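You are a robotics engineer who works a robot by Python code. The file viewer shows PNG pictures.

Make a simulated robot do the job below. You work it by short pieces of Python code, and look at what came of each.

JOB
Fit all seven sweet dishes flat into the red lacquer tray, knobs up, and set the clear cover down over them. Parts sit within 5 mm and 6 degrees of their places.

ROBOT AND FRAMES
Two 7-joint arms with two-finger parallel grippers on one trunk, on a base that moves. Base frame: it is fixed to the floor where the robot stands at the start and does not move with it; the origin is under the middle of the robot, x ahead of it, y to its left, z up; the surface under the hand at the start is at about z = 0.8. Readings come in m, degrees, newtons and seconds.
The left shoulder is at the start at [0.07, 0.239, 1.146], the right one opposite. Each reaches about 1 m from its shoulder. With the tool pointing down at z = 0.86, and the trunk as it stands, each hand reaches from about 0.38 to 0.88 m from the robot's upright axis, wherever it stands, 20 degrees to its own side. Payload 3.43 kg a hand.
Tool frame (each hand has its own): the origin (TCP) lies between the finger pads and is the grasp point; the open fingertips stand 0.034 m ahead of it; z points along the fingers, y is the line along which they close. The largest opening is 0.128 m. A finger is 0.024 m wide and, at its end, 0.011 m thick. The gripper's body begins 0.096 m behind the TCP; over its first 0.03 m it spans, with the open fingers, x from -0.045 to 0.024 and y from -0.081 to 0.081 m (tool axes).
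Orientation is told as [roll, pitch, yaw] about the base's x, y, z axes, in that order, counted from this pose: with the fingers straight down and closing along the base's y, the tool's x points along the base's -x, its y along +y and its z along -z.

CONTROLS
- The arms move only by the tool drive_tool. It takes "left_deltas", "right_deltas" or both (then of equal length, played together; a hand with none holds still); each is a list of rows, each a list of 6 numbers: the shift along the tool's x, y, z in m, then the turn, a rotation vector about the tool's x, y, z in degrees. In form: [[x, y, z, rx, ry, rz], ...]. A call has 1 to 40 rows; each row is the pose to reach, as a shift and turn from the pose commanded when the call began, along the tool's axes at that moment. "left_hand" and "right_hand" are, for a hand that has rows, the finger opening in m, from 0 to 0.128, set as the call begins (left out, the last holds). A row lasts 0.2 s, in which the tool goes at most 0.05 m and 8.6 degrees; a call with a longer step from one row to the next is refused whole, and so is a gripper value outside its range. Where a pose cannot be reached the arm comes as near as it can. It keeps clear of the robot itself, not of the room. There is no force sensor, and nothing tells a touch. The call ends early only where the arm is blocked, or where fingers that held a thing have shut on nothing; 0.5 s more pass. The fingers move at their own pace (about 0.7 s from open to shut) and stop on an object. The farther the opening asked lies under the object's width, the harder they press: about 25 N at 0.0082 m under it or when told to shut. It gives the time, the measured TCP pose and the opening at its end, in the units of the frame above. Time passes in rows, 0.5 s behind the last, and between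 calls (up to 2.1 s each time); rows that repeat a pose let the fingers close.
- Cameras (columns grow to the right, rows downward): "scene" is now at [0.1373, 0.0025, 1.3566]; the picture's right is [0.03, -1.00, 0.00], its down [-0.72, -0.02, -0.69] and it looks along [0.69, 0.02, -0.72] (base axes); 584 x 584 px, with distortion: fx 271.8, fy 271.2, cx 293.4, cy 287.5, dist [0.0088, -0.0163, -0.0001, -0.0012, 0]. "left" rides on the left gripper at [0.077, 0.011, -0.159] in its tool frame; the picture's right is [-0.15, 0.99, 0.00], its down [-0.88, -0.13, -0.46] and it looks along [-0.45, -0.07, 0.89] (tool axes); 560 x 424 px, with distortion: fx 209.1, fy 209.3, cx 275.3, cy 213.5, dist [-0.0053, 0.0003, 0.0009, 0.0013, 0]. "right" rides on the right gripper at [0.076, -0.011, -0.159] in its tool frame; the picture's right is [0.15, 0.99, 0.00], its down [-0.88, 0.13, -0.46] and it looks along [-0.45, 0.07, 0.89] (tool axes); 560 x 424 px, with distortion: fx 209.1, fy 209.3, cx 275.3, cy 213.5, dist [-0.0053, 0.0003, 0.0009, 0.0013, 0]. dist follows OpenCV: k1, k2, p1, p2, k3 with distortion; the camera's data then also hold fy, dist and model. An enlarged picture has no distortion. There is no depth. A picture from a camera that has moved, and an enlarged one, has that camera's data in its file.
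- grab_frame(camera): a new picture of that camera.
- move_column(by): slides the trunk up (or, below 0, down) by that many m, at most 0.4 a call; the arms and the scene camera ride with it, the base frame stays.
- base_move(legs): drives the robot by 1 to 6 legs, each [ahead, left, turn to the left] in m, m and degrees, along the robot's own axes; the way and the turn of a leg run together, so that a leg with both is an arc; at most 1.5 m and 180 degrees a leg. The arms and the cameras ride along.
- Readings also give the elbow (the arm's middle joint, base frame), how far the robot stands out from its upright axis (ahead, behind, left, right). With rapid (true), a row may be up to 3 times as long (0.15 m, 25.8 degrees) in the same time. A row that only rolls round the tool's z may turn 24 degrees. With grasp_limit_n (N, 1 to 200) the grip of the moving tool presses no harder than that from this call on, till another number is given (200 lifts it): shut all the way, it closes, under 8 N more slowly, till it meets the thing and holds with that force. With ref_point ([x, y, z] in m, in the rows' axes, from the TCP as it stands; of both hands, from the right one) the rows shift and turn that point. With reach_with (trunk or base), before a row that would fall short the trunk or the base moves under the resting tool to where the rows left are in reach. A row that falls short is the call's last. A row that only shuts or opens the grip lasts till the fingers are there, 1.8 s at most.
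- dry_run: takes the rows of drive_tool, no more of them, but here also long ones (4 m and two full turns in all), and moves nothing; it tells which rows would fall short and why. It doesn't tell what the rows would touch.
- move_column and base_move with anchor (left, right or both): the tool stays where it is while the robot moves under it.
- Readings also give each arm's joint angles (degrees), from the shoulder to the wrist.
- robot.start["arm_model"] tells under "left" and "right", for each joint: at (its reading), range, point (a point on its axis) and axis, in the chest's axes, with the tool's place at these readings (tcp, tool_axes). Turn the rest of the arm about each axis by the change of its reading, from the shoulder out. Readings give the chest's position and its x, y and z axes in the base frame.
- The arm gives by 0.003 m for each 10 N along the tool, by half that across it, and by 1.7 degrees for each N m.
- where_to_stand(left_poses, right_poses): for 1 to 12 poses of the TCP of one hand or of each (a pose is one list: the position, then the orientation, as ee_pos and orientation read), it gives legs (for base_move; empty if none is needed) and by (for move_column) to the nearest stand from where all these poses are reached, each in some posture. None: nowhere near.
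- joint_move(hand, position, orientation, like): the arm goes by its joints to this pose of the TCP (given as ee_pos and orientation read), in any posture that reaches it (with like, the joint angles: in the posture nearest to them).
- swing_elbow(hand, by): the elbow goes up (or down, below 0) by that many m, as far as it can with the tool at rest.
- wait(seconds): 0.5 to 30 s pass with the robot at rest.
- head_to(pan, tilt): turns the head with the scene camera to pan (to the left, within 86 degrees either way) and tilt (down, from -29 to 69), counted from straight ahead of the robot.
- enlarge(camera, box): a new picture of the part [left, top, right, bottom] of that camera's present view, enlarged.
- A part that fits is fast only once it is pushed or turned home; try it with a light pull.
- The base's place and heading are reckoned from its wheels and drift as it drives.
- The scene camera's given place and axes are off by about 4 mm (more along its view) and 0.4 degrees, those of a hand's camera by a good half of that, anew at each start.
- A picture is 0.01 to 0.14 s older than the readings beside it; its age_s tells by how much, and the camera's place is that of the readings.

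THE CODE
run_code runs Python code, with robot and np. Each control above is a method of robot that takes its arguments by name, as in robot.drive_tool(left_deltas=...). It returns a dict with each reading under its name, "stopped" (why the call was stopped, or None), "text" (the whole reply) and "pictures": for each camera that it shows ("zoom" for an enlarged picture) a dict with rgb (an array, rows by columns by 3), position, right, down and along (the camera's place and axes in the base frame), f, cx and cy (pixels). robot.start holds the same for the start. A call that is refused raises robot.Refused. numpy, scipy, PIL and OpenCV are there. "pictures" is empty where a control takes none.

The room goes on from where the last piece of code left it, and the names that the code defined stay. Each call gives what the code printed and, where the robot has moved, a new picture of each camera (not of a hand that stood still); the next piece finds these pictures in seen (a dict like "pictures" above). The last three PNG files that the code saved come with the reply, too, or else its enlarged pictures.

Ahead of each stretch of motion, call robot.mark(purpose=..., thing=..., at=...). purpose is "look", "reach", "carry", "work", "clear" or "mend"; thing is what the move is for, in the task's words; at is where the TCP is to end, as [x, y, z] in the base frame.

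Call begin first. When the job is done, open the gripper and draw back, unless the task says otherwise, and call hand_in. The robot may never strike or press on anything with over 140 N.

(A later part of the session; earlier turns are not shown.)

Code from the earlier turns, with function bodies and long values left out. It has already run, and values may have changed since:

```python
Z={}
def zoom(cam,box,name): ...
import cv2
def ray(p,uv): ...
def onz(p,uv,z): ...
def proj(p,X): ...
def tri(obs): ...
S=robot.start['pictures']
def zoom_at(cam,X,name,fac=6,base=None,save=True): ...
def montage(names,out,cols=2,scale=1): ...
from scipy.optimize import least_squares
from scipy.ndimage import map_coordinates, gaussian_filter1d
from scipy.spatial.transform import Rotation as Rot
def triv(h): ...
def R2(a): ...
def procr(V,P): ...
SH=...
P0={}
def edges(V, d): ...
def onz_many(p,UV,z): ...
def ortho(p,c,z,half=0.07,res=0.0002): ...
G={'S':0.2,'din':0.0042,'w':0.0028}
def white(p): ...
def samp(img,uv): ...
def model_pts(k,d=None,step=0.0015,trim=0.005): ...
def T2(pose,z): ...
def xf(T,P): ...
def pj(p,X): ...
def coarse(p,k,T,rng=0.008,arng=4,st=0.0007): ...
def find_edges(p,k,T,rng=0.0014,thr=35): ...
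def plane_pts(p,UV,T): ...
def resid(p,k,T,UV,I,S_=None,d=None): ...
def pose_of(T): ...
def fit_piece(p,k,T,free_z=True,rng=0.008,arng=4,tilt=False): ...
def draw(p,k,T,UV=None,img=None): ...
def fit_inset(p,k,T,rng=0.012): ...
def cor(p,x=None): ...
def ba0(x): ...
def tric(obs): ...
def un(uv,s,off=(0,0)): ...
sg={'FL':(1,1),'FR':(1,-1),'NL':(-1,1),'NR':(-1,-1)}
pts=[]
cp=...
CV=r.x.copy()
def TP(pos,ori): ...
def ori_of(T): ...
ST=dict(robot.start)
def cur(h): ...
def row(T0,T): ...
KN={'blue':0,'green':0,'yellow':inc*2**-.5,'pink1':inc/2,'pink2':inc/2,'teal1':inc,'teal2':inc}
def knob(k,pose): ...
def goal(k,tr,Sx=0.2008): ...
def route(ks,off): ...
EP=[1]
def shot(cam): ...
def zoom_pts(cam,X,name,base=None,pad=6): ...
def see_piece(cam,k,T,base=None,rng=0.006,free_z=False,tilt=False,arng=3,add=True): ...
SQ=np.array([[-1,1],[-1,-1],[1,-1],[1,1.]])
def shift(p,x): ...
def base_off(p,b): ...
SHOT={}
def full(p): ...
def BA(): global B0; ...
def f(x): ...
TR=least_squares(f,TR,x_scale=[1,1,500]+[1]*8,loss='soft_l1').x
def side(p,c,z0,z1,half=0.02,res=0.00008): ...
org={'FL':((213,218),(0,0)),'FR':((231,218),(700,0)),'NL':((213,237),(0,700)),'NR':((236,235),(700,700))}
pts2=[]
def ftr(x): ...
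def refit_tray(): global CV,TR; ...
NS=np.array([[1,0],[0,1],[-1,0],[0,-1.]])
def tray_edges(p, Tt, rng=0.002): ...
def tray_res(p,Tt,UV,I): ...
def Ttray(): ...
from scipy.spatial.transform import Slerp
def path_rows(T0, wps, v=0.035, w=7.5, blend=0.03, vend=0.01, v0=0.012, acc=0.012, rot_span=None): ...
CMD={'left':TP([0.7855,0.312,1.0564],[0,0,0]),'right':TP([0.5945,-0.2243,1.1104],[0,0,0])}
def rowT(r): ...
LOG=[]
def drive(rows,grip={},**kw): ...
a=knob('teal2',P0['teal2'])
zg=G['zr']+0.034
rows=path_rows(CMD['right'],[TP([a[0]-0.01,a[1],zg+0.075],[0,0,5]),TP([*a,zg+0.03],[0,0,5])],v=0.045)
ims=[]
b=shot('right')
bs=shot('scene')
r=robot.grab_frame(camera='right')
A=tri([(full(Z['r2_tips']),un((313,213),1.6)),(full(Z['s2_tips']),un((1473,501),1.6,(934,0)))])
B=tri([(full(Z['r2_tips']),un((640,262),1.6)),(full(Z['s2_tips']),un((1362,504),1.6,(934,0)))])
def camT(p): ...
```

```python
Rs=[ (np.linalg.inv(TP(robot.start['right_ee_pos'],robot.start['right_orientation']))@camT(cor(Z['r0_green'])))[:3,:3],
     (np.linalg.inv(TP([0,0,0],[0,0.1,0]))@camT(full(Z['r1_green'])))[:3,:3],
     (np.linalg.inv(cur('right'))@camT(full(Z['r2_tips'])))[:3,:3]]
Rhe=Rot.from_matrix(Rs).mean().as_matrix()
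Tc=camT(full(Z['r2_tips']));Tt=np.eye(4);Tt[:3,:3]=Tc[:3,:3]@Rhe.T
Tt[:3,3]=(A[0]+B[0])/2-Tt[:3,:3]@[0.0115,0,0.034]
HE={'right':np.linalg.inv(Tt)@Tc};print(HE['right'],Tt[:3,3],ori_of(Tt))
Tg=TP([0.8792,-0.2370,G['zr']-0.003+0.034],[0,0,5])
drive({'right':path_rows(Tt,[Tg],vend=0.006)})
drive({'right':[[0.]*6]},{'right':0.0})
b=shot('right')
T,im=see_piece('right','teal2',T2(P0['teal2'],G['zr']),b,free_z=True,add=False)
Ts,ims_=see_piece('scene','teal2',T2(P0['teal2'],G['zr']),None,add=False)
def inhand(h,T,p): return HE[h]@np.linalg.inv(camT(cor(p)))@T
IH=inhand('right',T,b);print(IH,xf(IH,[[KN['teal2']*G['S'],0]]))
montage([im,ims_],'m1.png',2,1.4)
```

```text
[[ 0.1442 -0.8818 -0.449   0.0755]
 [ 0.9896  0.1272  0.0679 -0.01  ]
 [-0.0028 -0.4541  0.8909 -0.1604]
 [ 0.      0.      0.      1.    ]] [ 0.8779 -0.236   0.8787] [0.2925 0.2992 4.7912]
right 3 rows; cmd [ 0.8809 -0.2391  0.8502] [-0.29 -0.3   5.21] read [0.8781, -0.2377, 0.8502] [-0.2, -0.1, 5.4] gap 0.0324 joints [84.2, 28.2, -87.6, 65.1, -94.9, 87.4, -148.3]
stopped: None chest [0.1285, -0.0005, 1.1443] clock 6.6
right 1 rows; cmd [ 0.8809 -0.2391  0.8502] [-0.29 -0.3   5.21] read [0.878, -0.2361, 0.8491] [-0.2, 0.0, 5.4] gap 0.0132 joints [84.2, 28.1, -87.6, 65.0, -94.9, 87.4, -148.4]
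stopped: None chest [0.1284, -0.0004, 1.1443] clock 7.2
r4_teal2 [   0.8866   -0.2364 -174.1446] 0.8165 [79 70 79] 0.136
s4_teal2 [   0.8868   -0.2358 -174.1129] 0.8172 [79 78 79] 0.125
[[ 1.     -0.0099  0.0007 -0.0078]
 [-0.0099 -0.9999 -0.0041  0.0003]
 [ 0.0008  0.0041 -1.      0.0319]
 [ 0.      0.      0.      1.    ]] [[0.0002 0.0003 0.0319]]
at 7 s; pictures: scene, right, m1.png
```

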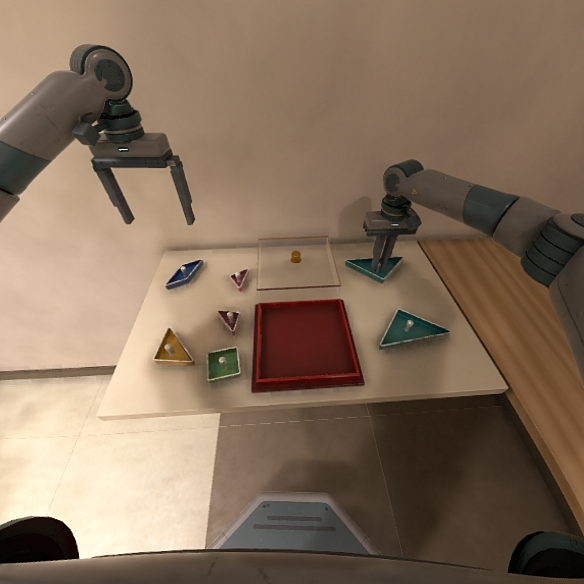

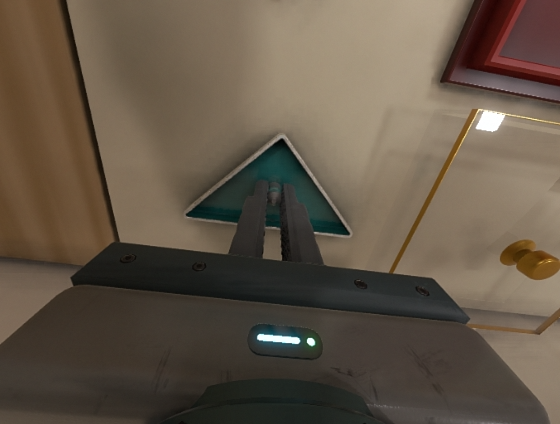

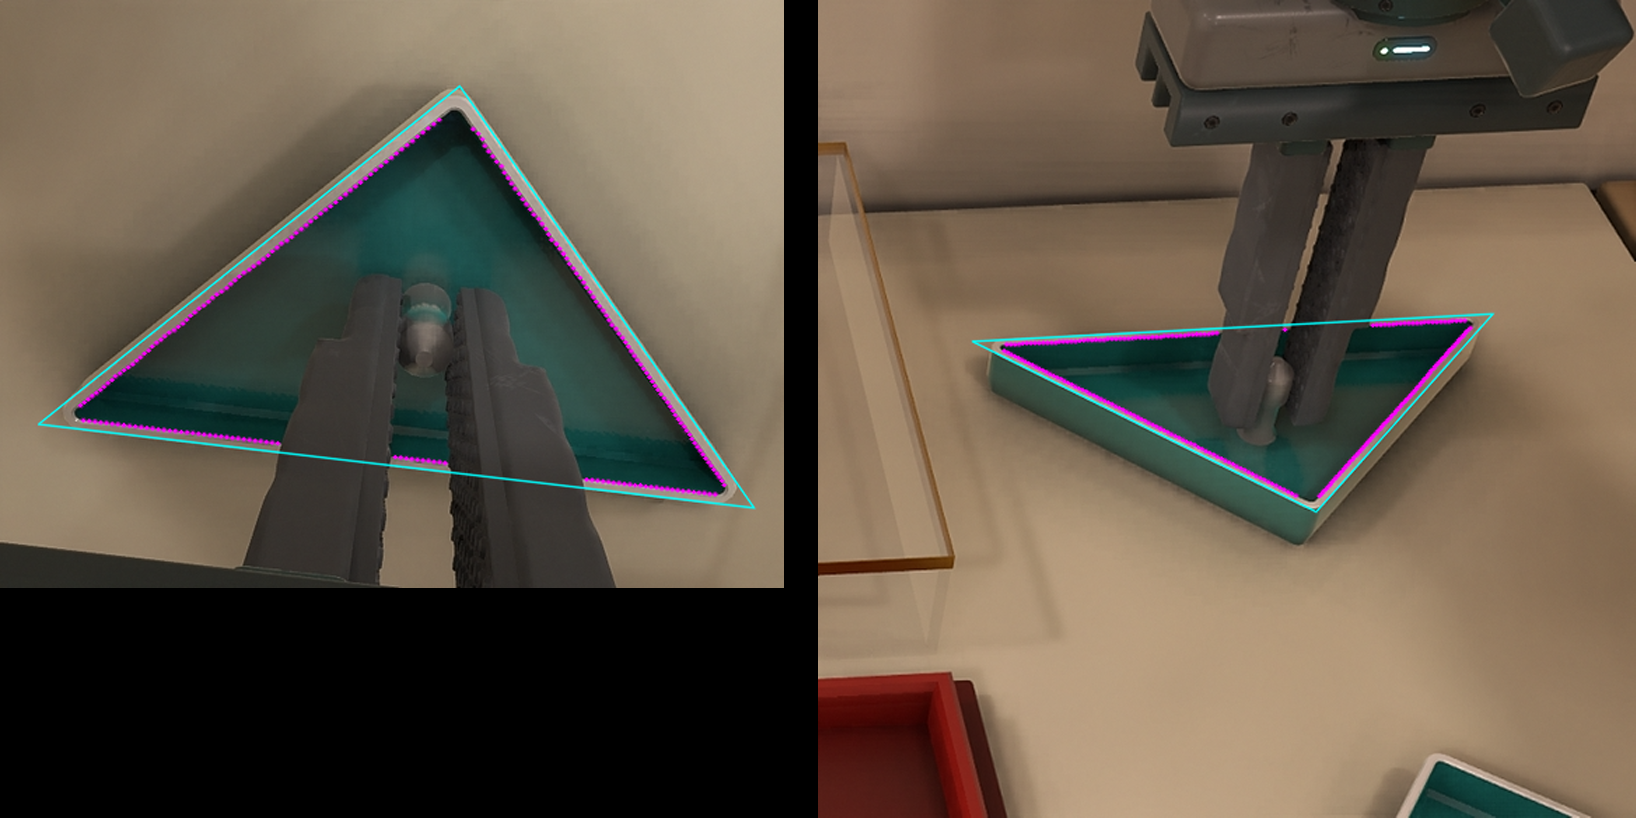

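```python
G['zt']=G['zr']+0.0095
def Tgoal(k,dz=0): return T2(goal(k,TR,G['S']*1.008),G['zt']+dz)
def up(T,dz):
    T=T.copy();T[2,3]+=dz;return T
def atz(T,z):
    T=T.copy();T[2,3]=z;return T
inv=np.linalg.inv
Tact=Ts@inv(IH);Th=Tgoal('teal2',0.025)@inv(IH)
rows=path_rows(Tact,[up(Tact,0.08),atz(Th,Tact[2,3]+0.075),Th],vend=0.007)
print(len(rows),robot.dry_run(right_deltas=rows)['text'])
robot.mark(purpose='carry',thing='far large teal triangular dish',at=[float(v) for v in (Tgoal('teal2')@inv(IH))[:3,3]])
drive({'right':rows})
b=shot('right');bs=shot('scene')
Tr,im=see_piece('right','teal2',camT(cor(b))@inv(HE['right'])@IH,b,free_z=True,tilt=True,add=False)
IH2=inhand('right',Tr,b);print(IH2)
Ts,im2=see_piece('scene','teal2',Tr,bs,add=False)
q=zoom_pts('right',xf(Ttray(),SQ*.11),f'r{EP[0]}_tray',b)
q2=zoom_pts('scene',xf(Ttray(),SQ*.11),f's{EP[0]}_tray',bs)
for p in (cor(q),cor(q2)):
    UV,I=tray_edges(p,Ttray(),0.003);e=tray_res(p,Ttray(),UV,I)
    print([(int((I==i).sum()),round(float(np.median(e[I==i])),2) if (I==i).any() else None) for i in range(4)])
print('goal',pose_of(Tgoal('teal2')))
montage([im,im2,q['rgb'],q2['rgb']],'m1.png',2,1.3)
```

```text
14 every row is in reach
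right 14 rows; cmd [ 0.6847 -0.0105  0.8834] [-0.29 -0.3   4.53] read [0.6817, -0.0101, 0.8845] [-0.1, -0.2, 4.7] gap 0.0132 joints [86.2, 18.0, -88.6, 102.2, -93.9, 91.1, -100.7]
stopped: None chest [0.1276, 0.0009, 1.1464] clock 11.0
r5_teal2 [   0.6907   -0.0086 -174.6559] 0.8512 [79 71 79] 0.11
[[ 0.9997 -0.0113 -0.0199 -0.0077]
 [-0.0113 -0.9999 -0.0043  0.0002]
 [-0.0198  0.0045 -0.9998  0.0311]
 [ 0.      0.      0.      1.    ]]
s5_teal2 [   0.6914   -0.0076 -175.1225] 0.8512 [37 44 79] 0.181
[(0, None), (105, -0.55), (0, None), (99, -0.25)]
[(2, 0.25), (130, 0.15), (130, 0.05), (130, 0.08)]
goal [   0.6904   -0.0077 -174.7956]
at 11 s; pictures: scene, right, m1.png
```

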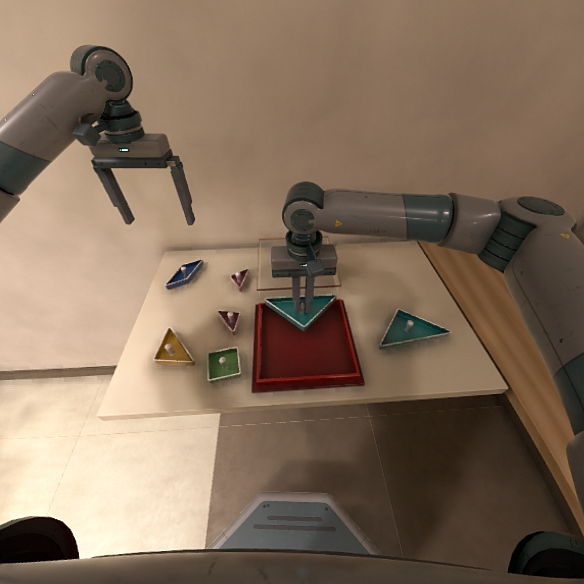

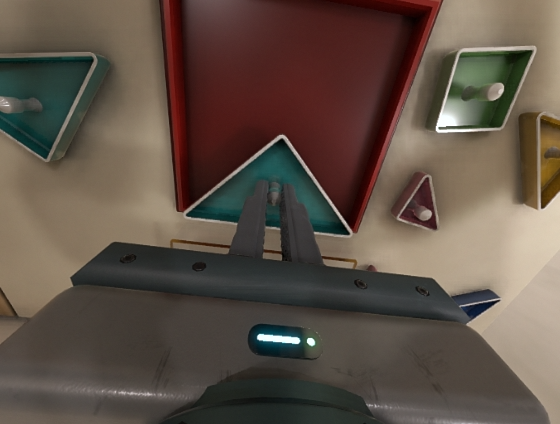

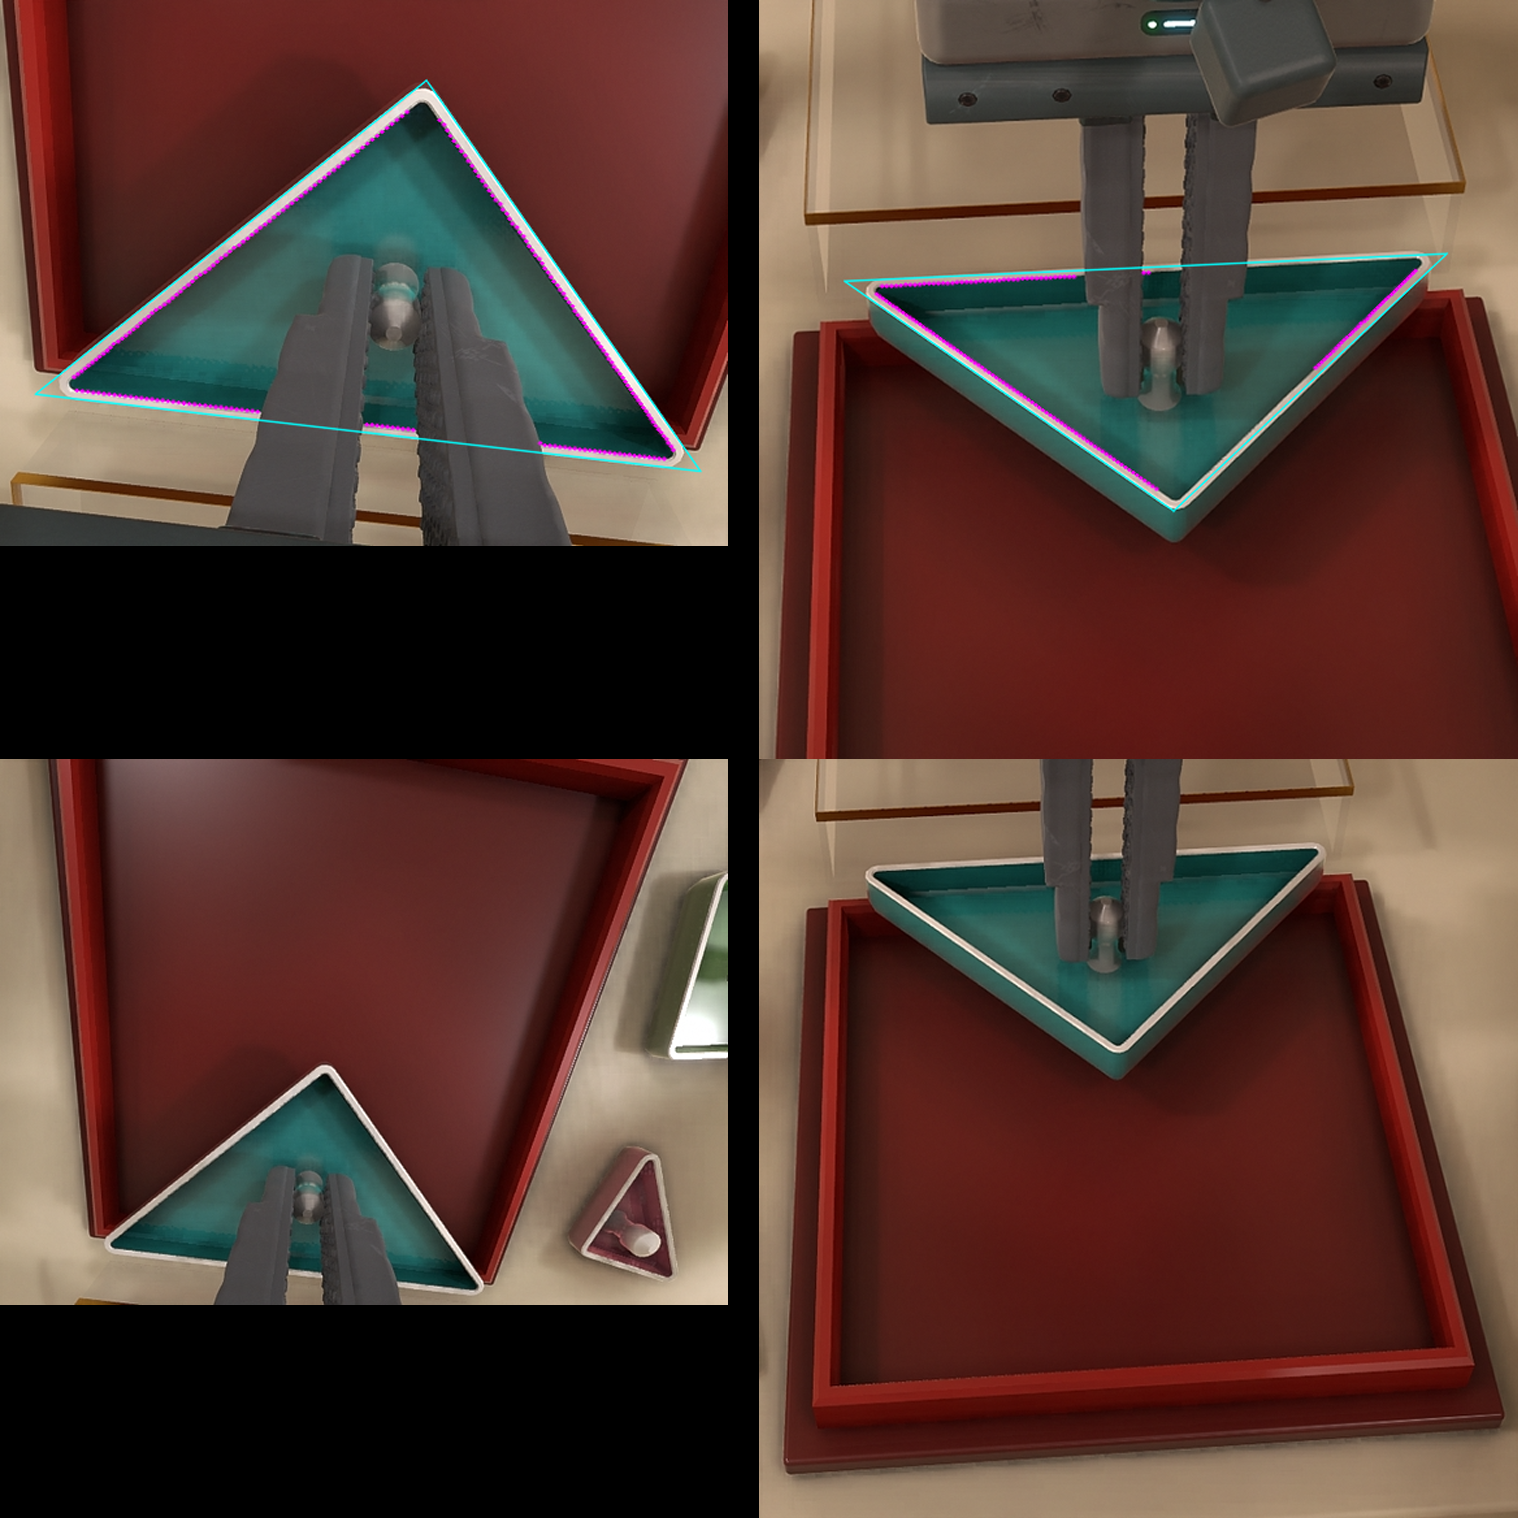

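```python
G['cap']=0.0
def resid(p,k,T,UV,I,S_=None,d=None):
    W,N,o=edges(SH[k]*(S_ or G['S']),d or G['din'])
    D=((UV[:,0]-p['cx'])/p['f'])[:,None]*p['right']+((UV[:,1]-p['cy'])/p.get('fy',p['f']))[:,None]*p['down']+p['along']
    c=(p['position']-T[:3,3])@T[:3,:3];D=D@T[:3,:3]
    zz=np.where(N@c[:2]<o,-G['cap'],0)[I]
    Q=(c+D*((zz-c[2])/D[:,2])[:,None])[:,:2]
    return ((Q*N[I]).sum(1)-o[I])*1000
import io,contextlib
for cap in (0.0002,0.0004,0.0006):
    G['cap']=cap;s=io.StringIO()
    with contextlib.redirect_stdout(s): BA()
    L=s.getvalue().split('\n');print(cap,L[0],L[4])
```

```text
0.0002 chi2 264.3762680240103 36 [817.06 198.68   3.52   3.56   3.51  -0.12  -0.19  -0.01] [2.   0.57 0.03 0.03 0.03 0.64 0.59 0.03]
0.0004 chi2 245.9036627210937 36 [816.87 198.85   3.47   3.54   3.46  -0.17  -0.22  -0.01] [2.   0.57 0.03 0.03 0.03 0.64 0.59 0.03]
0.0006 chi2 259.16628148059704 36 [816.69 199.02   3.42   3.52   3.42  -0.22  -0.25  -0.01] [2.   0.57 0.03 0.03 0.03 0.64 0.59 0.03]
at 11 s; pictures: none, as the robot has not moved
```

```python
G['cap']=0.0004;BA();refit_tray();G['zt']=G['zr']+0.0095
WORLD={k:T2(P0[k],G['zr']) for k in P0}
def dT(x):
    D=np.eye(4);D[:3,:3]=Rot.from_rotvec(np.radians(x[3:6])).as_matrix();D[:3,3]=np.array(x[:3])/1e3;return D
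def tilt_of(T): return np.degrees(np.array([-T[1,2],T[0,2]])).round(2)
def observe(cam,k,T,b,**kw):
    n=f'{cam[0]}{EP[0]}_{k}'
    q=zoom_pts(cam,xf(T,SH[k]*G['S']),n,b);white(q)
    T1,UV,I,e=fit_piece(cor(q),k,T,**{'free_z':False,'rng':0.004,'arng':2,**kw})
    return [q,k,UV,I,T1]
def visible(b,T):
    u,v=proj(cor(b),T[:3,3])[0];H,W=b['rgb'].shape[:2]
    if (T[:3,3]-b['position'])@b['along']<0.05: return False
    return -10<u<W+10 and -10<v<(H if b['cam']=='scene' else 255)
def joint(h,k=None,Tk=None,use_tray=True,show=True):
    bs={c:shot(c) for c in(h,'scene')};obs=[]
    for c,b in bs.items():
        for kk,T in WORLD.items():
            if kk==k or not visible(b,T): continue
            try:
                o=observe(c,kk,T,b)
                if len(o[2])>30: obs.append(o)
            except Exception as ex: pass
    if k is not None:
        if Tk is None: Tk=camT(cor(bs[h]))@inv(HE[h])@IH
        o=observe(h,k,Tk,bs[h],free_z=True);obs.append(o);Tk=o[4]
        try: obs.append(observe('scene',k,Tk,bs['scene']))
        except Exception as ex: print('scene does not see',k)
    sgm={h:np.array([1.2,1.2,1.2,.12,.12,.12]),'scene':np.array([.5,.5,.3,.03,.03,.03])}
    def parts(x): return {h:x[:6],'scene':x[6:12]},(Tk@dT(x[12:18]) if k else None)
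    def f(x):
        sh,T=parts(x);r=[sh[c]/sgm[c] for c in sh]+[x[12:18]/[10,10,10,2,2,5]]
        for q,kk,UV,I,_ in obs:
            if len(I)>8: r.append(resid(shift(cor(q),sh[q['cam']]),kk,T if kk==k else WORLD[kk],UV,I)/0.35)
        return np.concatenate(r)
    def rho(z):
        out=np.stack([z,np.ones_like(z),np.zeros_like(z)]);c=0.5;t=1+z[18:]/c
        out[0,18:]=c*np.log(t);out[1,18:]=1/t;out[2,18:]=-1/(c*t*t);return out
    x=np.zeros(18)
    for it in range(3):
        r=least_squares(f,x,loss=rho);x=r.x;sh,T=parts(x)
        if it<2:
            for o in obs: o[2],o[3]=find_edges(shift(cor(o[0]),sh[o[0]['cam']]),o[1],T if o[1]==k else WORLD[o[1]],0.0009 if it==0 else 0.0006,thr=25)
    sd=np.sqrt(np.diag(np.linalg.pinv(r.jac.T@r.jac)));ims=[];txt=[]
    for q,kk,UV,I,_ in obs:
        if len(I)<=8: continue
        p=shift(cor(q),sh[q['cam']]);e=resid(p,kk,T if kk==k else WORLD[kk],UV,I)
        txt.append(f"{q['cam'][0]}:{kk} n{len(e)} {np.sqrt((e**2).mean()):.2f}")
        if kk==k: ims.append(draw(p,kk,T,UV))
    print('; '.join(txt));print('shifts',x[:6].round(2),x[6:12].round(2))
    for c in sh: SHOT[(c,EP[0])]=sh[c].copy()
    Tc=camT(shift(cor(bs[h]),sh[h]));Tt=Tc@inv(HE[h])
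    print('tool',Tt[:3,3],ori_of(Tt).round(2))
    if k:
        print(k,pose_of(T),round(T[2,3],4),'tilt',tilt_of(T),'sd',sd[12:].round(2))
        if show: montage(ims,'m1.png',2,1.3)
    return Tt,T,obs,bs
Tt,Tp,obs,bs=joint('right','teal2')
print('goal',pose_of(Tgoal('teal2')),G['zt'])
for n in ('r5_tray','s5_tray'):
    p=full(Z[n]);UV,I=tray_edges(p,Ttray(),0.003);e=tray_res(p,Ttray(),UV,I)
    print([(int((I==i).sum()),round(float(np.median(e[I==i])),2) if (I==i).any() else None) for i in range(4)])
```

```text
chi2 245.90366296680892 36
scene [ 3.61 -1.33  0.27  0.16 -0.05  0.26] [1.35 1.34 2.1  0.03 0.07 0.07]
left [-0.66 -0.56 -0.66  0.14  0.07 -0.02] [1.38 1.28 1.88 0.07 0.08 0.1 ]
right [1.56 0.33 1.16 0.08 0.09 0.1 ] [1.39 1.28 1.88 0.07 0.08 0.1 ]
[816.87 198.85   3.47   3.54   3.46  -0.17  -0.22  -0.01] [2.   0.57 0.03 0.03 0.03 0.64 0.59 0.03]
blue [  0.844    0.3359 -15.016 ]
green [ 0.5528  0.1613 15.0288]
pink1 [  0.6754   0.1709 -50.4186]
pink2 [ 0.8233  0.1695 80.9515]
teal1 [ 0.6544 -0.2715 13.284 ]
teal2 [   0.8869   -0.2364 -174.0936]
yellow [  0.5868   0.285  133.1873]
('left', 0) [-0.32 -0.56  0.26  0.04 -0.    0.  ]
('left', 1) [ 0.07  0.36 -0.27 -0.01  0.05  0.02]
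('right', 0) [-0.12  0.67  0.79  0.09  0.08 -0.05]
('right', 1) [-0.19  0.25 -1.28 -0.05 -0.01  0.04]
('right', 2) [ 0.42 -0.32  0.41  0.   -0.03 -0.  ]
('scene', 0) [ 0.1  -0.04  0.06  0.    0.01  0.  ]
('scene', 1) [-0.   -0.07 -0.08  0.   -0.01 -0.  ]
('scene', 2) [-0.07  0.02  0.02  0.   -0.   -0.  ]
tray [ 0.6239 -0.0138  5.2189  0.1077  0.823   0.1006  0.807   0.1184  0.7979
  0.1021  0.8249] 0.6767959854607875
cover [0.8736 0.0085 5.1894 0.1121 0.8429 0.7958 0.8669]
r:green n136 0.11; r:yellow n100 0.07; r:pink1 n115 0.06; r:teal1 n163 0.06; s:blue n162 0.10; s:green n144 0.09; s:yellow n179 0.11; s:pink1 n111 0.11; s:pink2 n106 0.14; s:teal1 n275 0.07; r:teal2 n231 0.12; s:teal2 n249 0.09
shifts [ 0.34  0.23  0.96 -0.03 -0.04  0.02] [-0.02 -0.09 -0.01  0.01  0.   -0.  ]
tool [ 0.6832 -0.0093  0.8833] [-0.26 -0.16  4.72]
teal2 [   0.6913   -0.0085 -174.688 ] 0.8512 tilt [-0.08 -0.27] sd [0.07 0.05 0.11 0.08 0.08 0.05]
goal [   0.6905   -0.0078 -174.7811] 0.8263743883718725
[(0, None), (105, 0.05), (1, 0.5), (117, 0.25)]
[(2, 0.22), (130, 0.15), (130, 0.05), (130, 0.15)]
at 11 s; pictures: m1.png
```

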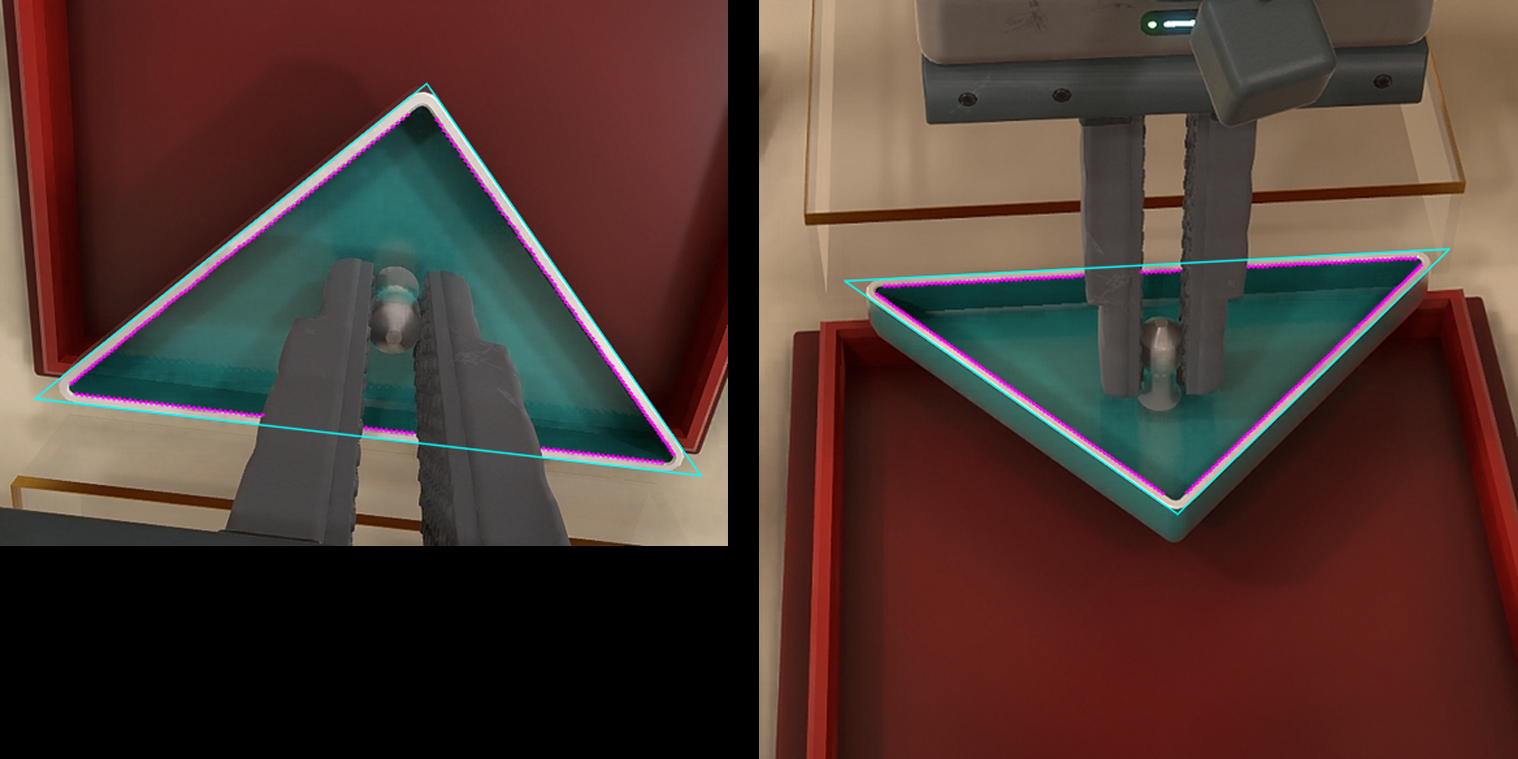

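```python
def lower(h,k,Tt,Tp,press=0.0005,Tg=None):
    global IH
    IH=inv(Tt)@Tp;Tg=Tgoal(k) if Tg is None else Tg
    h0=Tp[2,3]-Tg[2,3]
    zs=[max(h0-0.004,0.0195),0.014,0.007,0.002,-press]
    return drive({h:[row(Tt,up(Tg,z)@inv(IH)) for z in zs]})
lower('right','teal2',Tt,Tp)
Tt,Tp,obs,bs=joint('right','teal2')
print('goal',pose_of(Tgoal('teal2')),G['zt']);print(IH[:3,3],(inv(Tt)@Tp)[:3,3])
```

```text
right 5 rows; cmd [ 0.6842 -0.0099  0.8582] [-0.18 -0.03  4.43] read [0.6832, -0.0081, 0.8599] [0.0, -0.1, 4.7] gap 0.0133 joints [84.3, 17.8, -89.8, 101.6, -96.0, 89.6, -100.9]
stopped: None chest [0.1273, 0.0009, 1.1464] clock 12.3
r:green n129 0.08; r:pink1 n115 0.07; s:blue n160 0.09; s:green n144 0.10; s:yellow n180 0.12; s:pink1 n111 0.11; s:pink2 n106 0.15; s:teal1 n275 0.07; r:teal2 n231 0.11; s:teal2 n247 0.08
shifts [ 0.9   1.58 -0.03 -0.07  0.01 -0.05] [ 0.06 -0.11 -0.05  0.01  0.01 -0.  ]
tool [ 0.6832 -0.0081  0.8594] [-0.28 -0.08  4.68]
teal2 [   0.6913   -0.0072 -174.8415] 0.8272 tilt [-0.09 -0.13] sd [0.14 0.05 0.2  0.09 0.09 0.06]
goal [   0.6905   -0.0078 -174.7811] 0.8263743883718725
[-0.008   0.0004  0.0322] [-0.008   0.0004  0.0322]
at 12 s; pictures: scene, right, m1.png
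```

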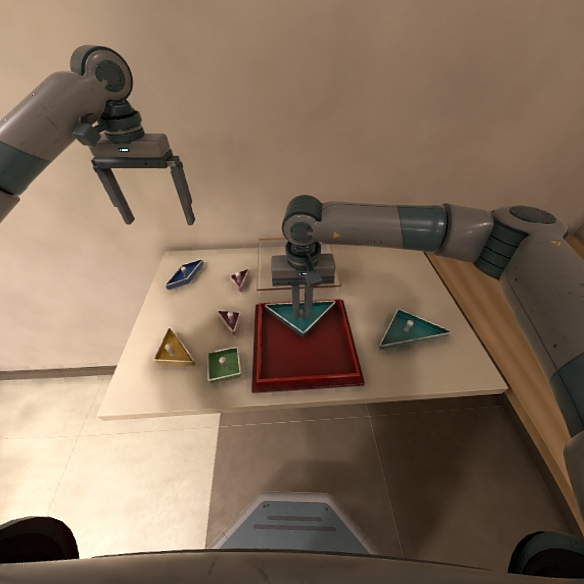

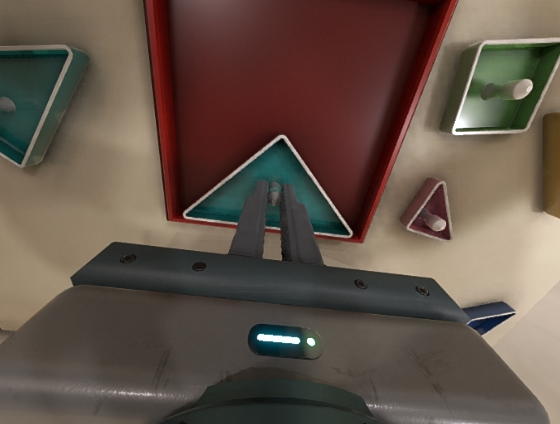

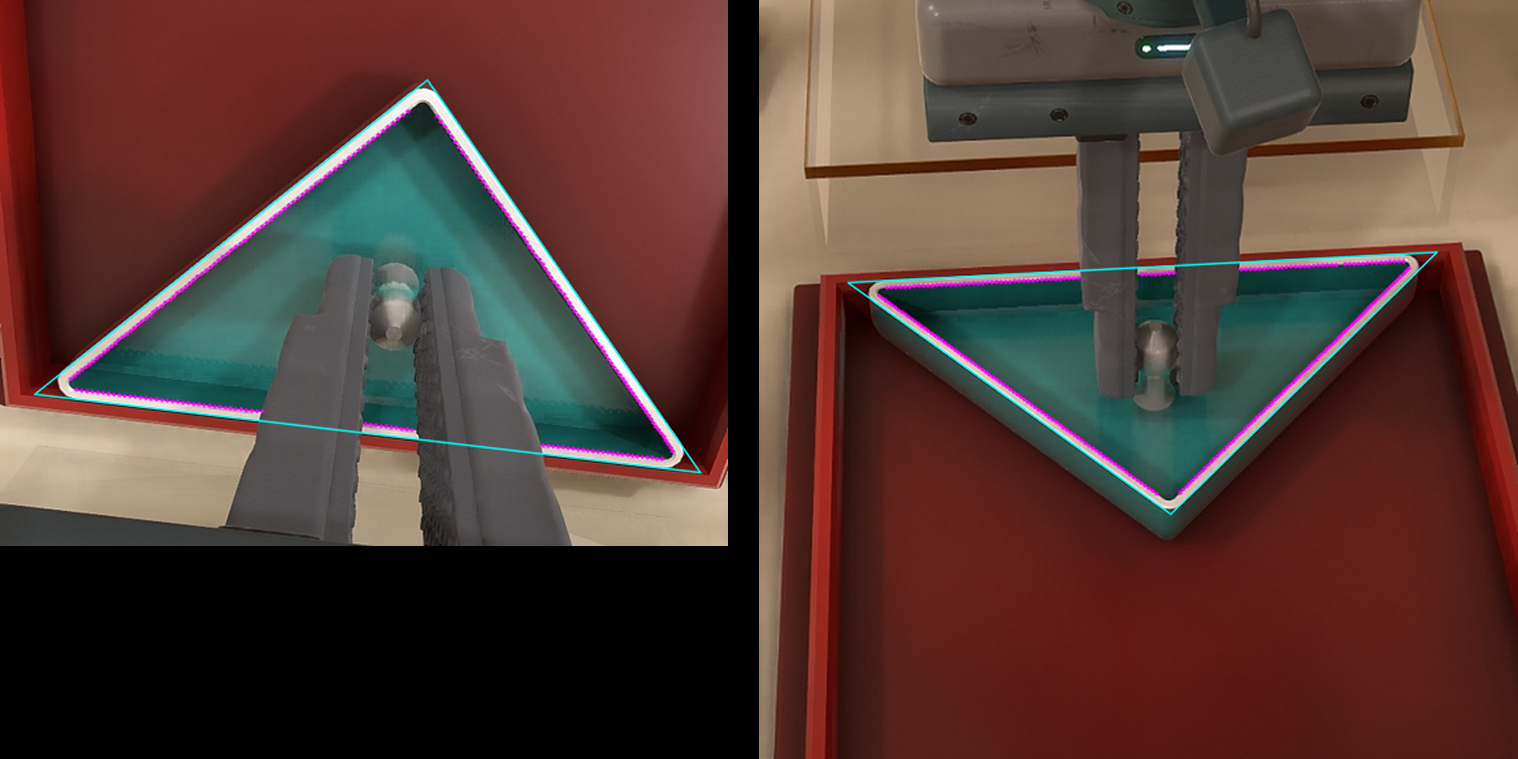

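```python
def fl(T): return [round(float(v),4) for v in T[:3,3]]
NAME={'teal2':'far large teal triangular dish','teal1':'near large teal triangular dish','green':'green square dish','yellow':'yellow triangular dish','blue':'blue parallelogram dish','pink1':'near small pink triangular dish','pink2':'far small pink triangular dish'}
def release(h,k,Tt,gap=0.030,rise=0.036):
    robot.mark(purpose='clear',thing=NAME[k],at=fl(up(Tt,rise)))
    drive({h:[[0.]*6]+[row(Tt,up(Tt,z*rise)) for z in(0.22,0.6,1)]},{h:gap})
    return up(Tt,rise)
def Tgrasp(k,yaw,tip): return TP([*knob(k,pose_of(WORLD[k])),WORLD[k][2,3]+0.034+tip],[0,0,yaw])
def update_placed(k,Tp):
    o=observe('scene',k,T2(pose_of(Tp),G['zt']),shot('scene'));WORLD[k]=o[4]
    d=pose_of(o[4])-pose_of(Tgoal(k));print(k,'placed, off by',(d*[1e3,1e3,1]).round(2),np.bincount(o[3]))
G['zt']=G['zr']+0.010
Tt=release('right','teal2',Tt)
update_placed('teal2',Tp)
Tg=Tgrasp('teal1',-60,-0.003)
rows=path_rows(Tt,[atz(Tt,0.915),atz(Tg,0.915),up(Tg,0.031)],v=0.04,w=8.3)
print(len(rows),robot.dry_run(right_deltas=rows)['text'])
robot.mark(purpose='reach',thing=NAME['teal1'],at=fl(Tg))
drive({'right':rows})
update_placed('teal2',Tp)
Tt,_,obs,bs=joint('right');print('want',fl(up(Tg,0.031)))
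```

```text
right 4 rows; cmd [ 0.6842 -0.0099  0.8942] [-0.18 -0.03  4.43] read [0.6827, -0.0084, 0.8956] [-0.2, 0.0, 4.8] gap 0.03 joints [86.9, 17.9, -87.9, 102.1, -92.9, 91.8, -100.6]
stopped: None chest [0.1276, 0.0009, 1.1464] clock 14.1
teal2 placed, off by [ 1.01  0.63 -0.03] [80 96 80]
12 every row is in reach
right 12 rows; cmd [ 0.6621 -0.2714  0.8772] [  0.     0.1  -60.25] read [0.659, -0.2703, 0.8783] [0.3, 0.4, -60.3] gap 0.03 joints [82.5, 52.5, -85.7, 116.6, -94.9, 90.0, -55.8]
stopped: None chest [0.1266, -0.0006, 1.1511] clock 17.5
teal2 placed, off by [ 1.08  0.59 -0.02] [ 80 115  80]
r:teal1 n226 0.13; s:blue n161 0.10; s:green n144 0.10; s:yellow n180 0.10; s:pink1 n111 0.12; s:pink2 n106 0.16; s:teal1 n249 0.08; s:teal2 n275 0.09
shifts [-0.13  0.9   0.    0.06  0.01  0.12] [ 0.13 -0.12  0.01  0.01  0.01  0.01]
tool [ 0.66   -0.2693  0.8773] [  0.34   0.3  -60.14]
want [0.6622, -0.2697, 0.8789]
at 18 s; pictures: scene, right, 148_zoom.png, 149_zoom.png, 150_zoom.png
```

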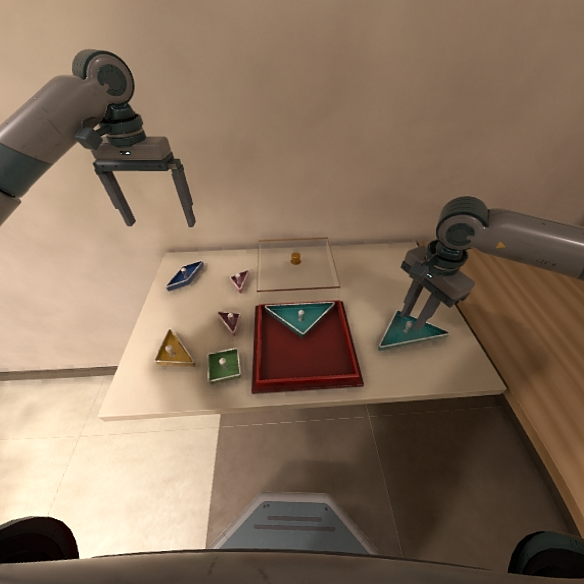

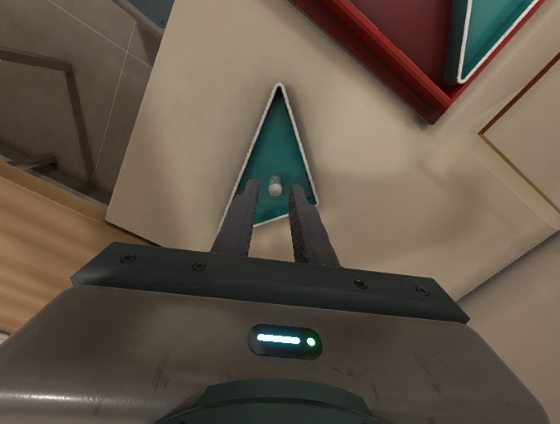

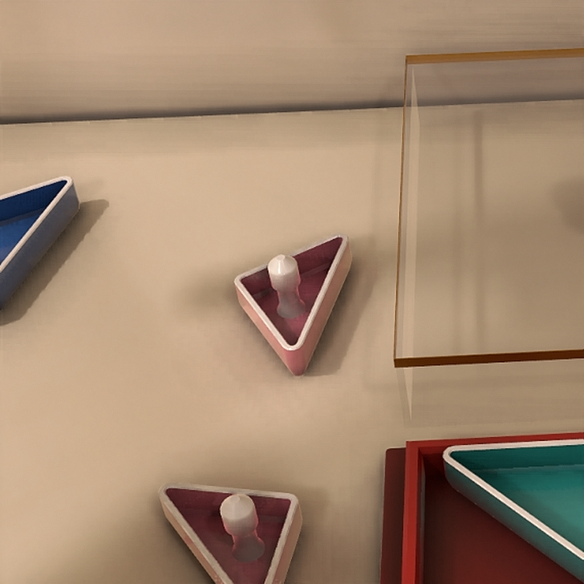

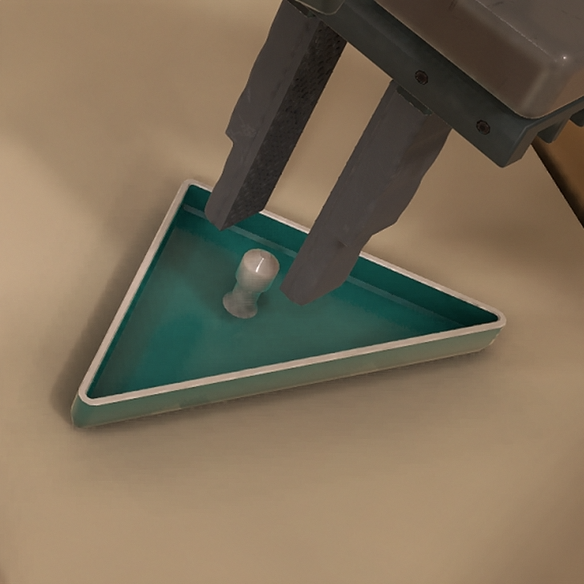

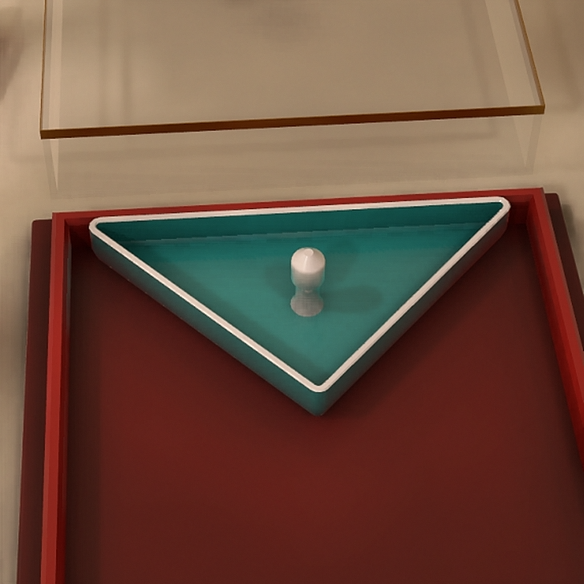

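```python
G['zt']=0.8271;update_placed('teal2',WORLD['teal2'])
def grasp(h,k,Tt,Tg):
    global IH
    drive({h:path_rows(Tt,[Tg],vend=0.005)})
    drive({h:[[0.]*6]},{h:0.0})
    Tt,Tp,obs,bs=joint(h,k,WORLD[k]);IH=inv(Tt)@Tp
    print('knob in hand',xf(IH,[[KN[k]*G['S'],0]]))
    return Tt,Tp
def carry(h,k,Tt,lift=0.07,hover=0.025,**kw):
    Th=Tgoal(k,hover)@inv(IH)
    rows=path_rows(Tt,[up(Tt,lift),atz(Th,Tt[2,3]+lift),Th],**{'vend':0.007,'w':8.2,**kw})
    d=robot.dry_run(**{h+'_deltas':rows})['text'];print(len(rows),d);assert d.startswith('every')
    robot.mark(purpose='carry',thing=NAME[k],at=fl(Tgoal(k)@inv(IH)))
    drive({h:rows})
    Tt,Tp,obs,bs=joint(h,k);report(k,Tp)
    return Tt,Tp
def report(k,Tp): print('off goal (mm,mm,deg)',((pose_of(Tp)-pose_of(Tgoal(k)))*[1e3,1e3,1]).round(2),'height',round((Tp[2,3]-G['zt'])*1e3,1))
Tt,Tp=grasp('right','teal1',Tt,Tg)
assert 0.011<ST['right_finger_gap']<0.015
Tt,Tp=carry('right','teal1',Tt)
```

```text
teal2 placed, off by [ 0.91  0.59 -0.02] [ 80 115  80]
right 3 rows; cmd [ 0.6642 -0.272   0.8478] [ -0.34  -0.2  -60.11] read [0.6627, -0.2693, 0.8495] [-0.1, 0.0, -60.3] gap 0.03 joints [79.9, 51.8, -86.9, 115.2, -97.9, 88.3, -56.3]
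stopped: None chest [0.1266, -0.0006, 1.1511] clock 18.6
right 1 rows; cmd [ 0.6642 -0.272   0.8478] [ -0.34  -0.2  -60.11] read [0.6625, -0.2695, 0.8494] [-0.2, 0.0, -60.2] gap 0.0134 joints [79.9, 51.8, -86.9, 115.1, -97.8, 88.4, -56.4]
stopped: None chest [0.1267, -0.0006, 1.1511] clock 19.1
s:blue n163 0.09; s:green n144 0.09; s:yellow n180 0.10; s:pink1 n111 0.13; s:pink2 n106 0.15; s:teal2 n275 0.09; r:teal1 n226 0.10; s:teal1 n243 0.07
shifts [ 0.41  0.68  1.36  0.02 -0.02 -0.06] [-0.04 -0.14 -0.01  0.   -0.   -0.  ]
tool [ 0.6636 -0.2693  0.8482] [ -0.19   0.05 -60.26]
teal1 [ 0.6557 -0.271  13.269 ] 0.8167 tilt [-0.07 -0.13] sd [0.37 0.36 0.63 0.12 0.14 0.06]
knob in hand [[0.0001 0.0002 0.0315]]
16 every row is in reach
right 16 rows; cmd [ 0.6296 -0.0749  0.8822] [-0.54  0.29 21.84] read [0.6297, -0.0734, 0.8821] [-0.6, 0.1, 21.6] gap 0.0134 joints [84.2, 27.3, -87.7, 116.7, -95.2, 92.5, -112.4]
stopped: None chest [0.1262, -0.0, 1.1512] clock 23.3
r:green n144 0.17; r:teal2 n56 0.08; s:blue n162 0.11; s:green n144 0.11; s:yellow n180 0.10; s:pink1 n111 0.12; s:pink2 n106 0.11; s:teal2 n153 0.09; r:teal1 n226 0.11; s:teal1 n189 0.05
shifts [ 0.41  0.91  0.94 -0.15 -0.11 -0.17] [-0.09 -0.14  0.21  0.    0.   -0.01]
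tool [ 0.6294 -0.0726  0.8817] [-0.74  0.05 21.58]
teal1 [ 0.6298 -0.0809 95.184 ] 0.851 tilt [-0.4   0.05] sd [0.06 0.13 0.18 0.12 0.16 0.05]
off goal (mm,mm,deg) [-0.23 -0.5  -0.03] height 23.9
at 23 s; pictures: scene, right, m1.png
```

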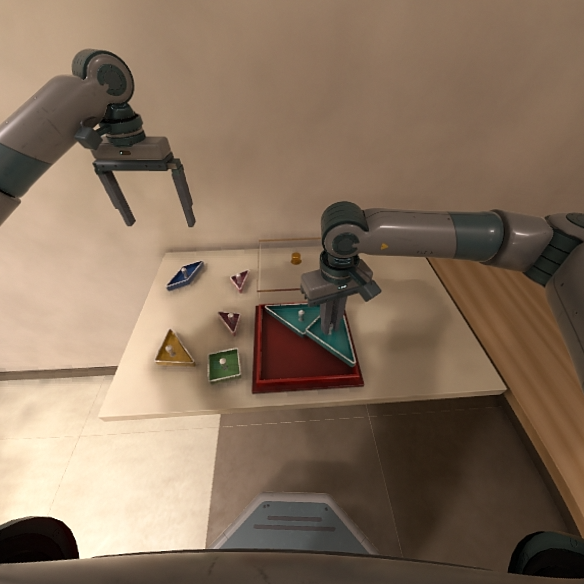

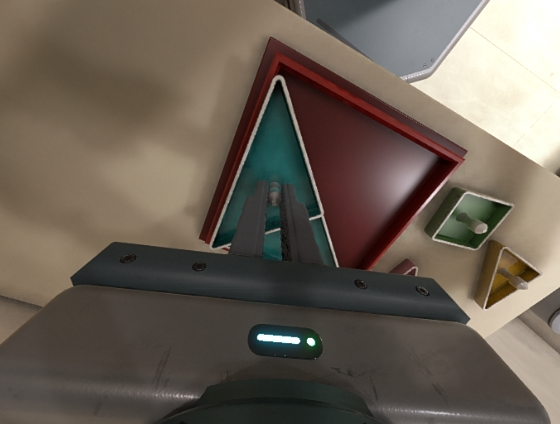

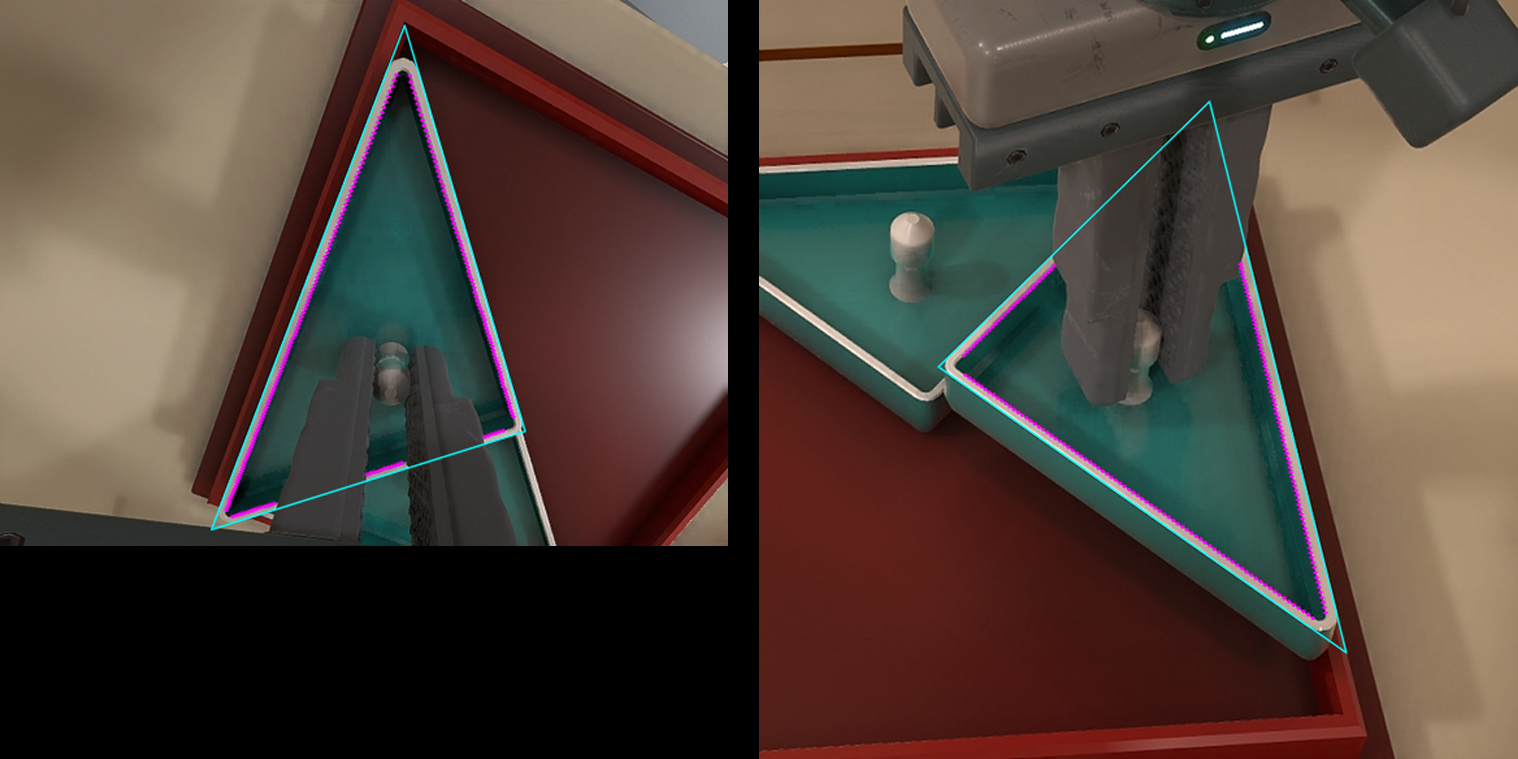

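```python
def sft(T,dx,dy):
    T=T.copy();T[0,3]+=dx/1e3;T[1,3]+=dy/1e3;return T
lower('right','teal1',Tt,Tp,press=0.001,Tg=sft(Tgoal('teal1'),0,-0.6))
Tt,Tp,obs,bs=joint('right','teal1');report('teal1',Tp)
```

```text
right 5 rows; cmd [ 0.6297 -0.0752  0.8574] [-0.19  0.09 21.87] read [0.628, -0.0721, 0.8597] [0.0, 0.0, 22.0] gap 0.0134 joints [82.0, 27.7, -88.9, 116.6, -97.8, 90.9, -113.3]
stopped: None chest [0.126, 0.0002, 1.1513] clock 24.7
r:green n137 0.15; s:blue n162 0.10; s:green n144 0.10; s:yellow n180 0.11; s:pink1 n111 0.13; s:pink2 n106 0.13; s:teal2 n185 0.08; r:teal1 n228 0.12; s:teal1 n188 0.06
shifts [ 0.43  1.15  1.43 -0.06 -0.01 -0.09] [-0.06 -0.08  0.2  -0.    0.01 -0.01]
tool [ 0.6289 -0.0735  0.8581] [-0.23 -0.04 22.01]
teal1 [ 0.6293 -0.0815 95.3116] 0.827 tilt [ 0.07 -0.04] sd [0.07 0.16 0.22 0.15 0.17 0.05]
off goal (mm,mm,deg) [-0.74 -1.16  0.09] height -0.1
at 25 s; pictures: scene, right, m1.png
```

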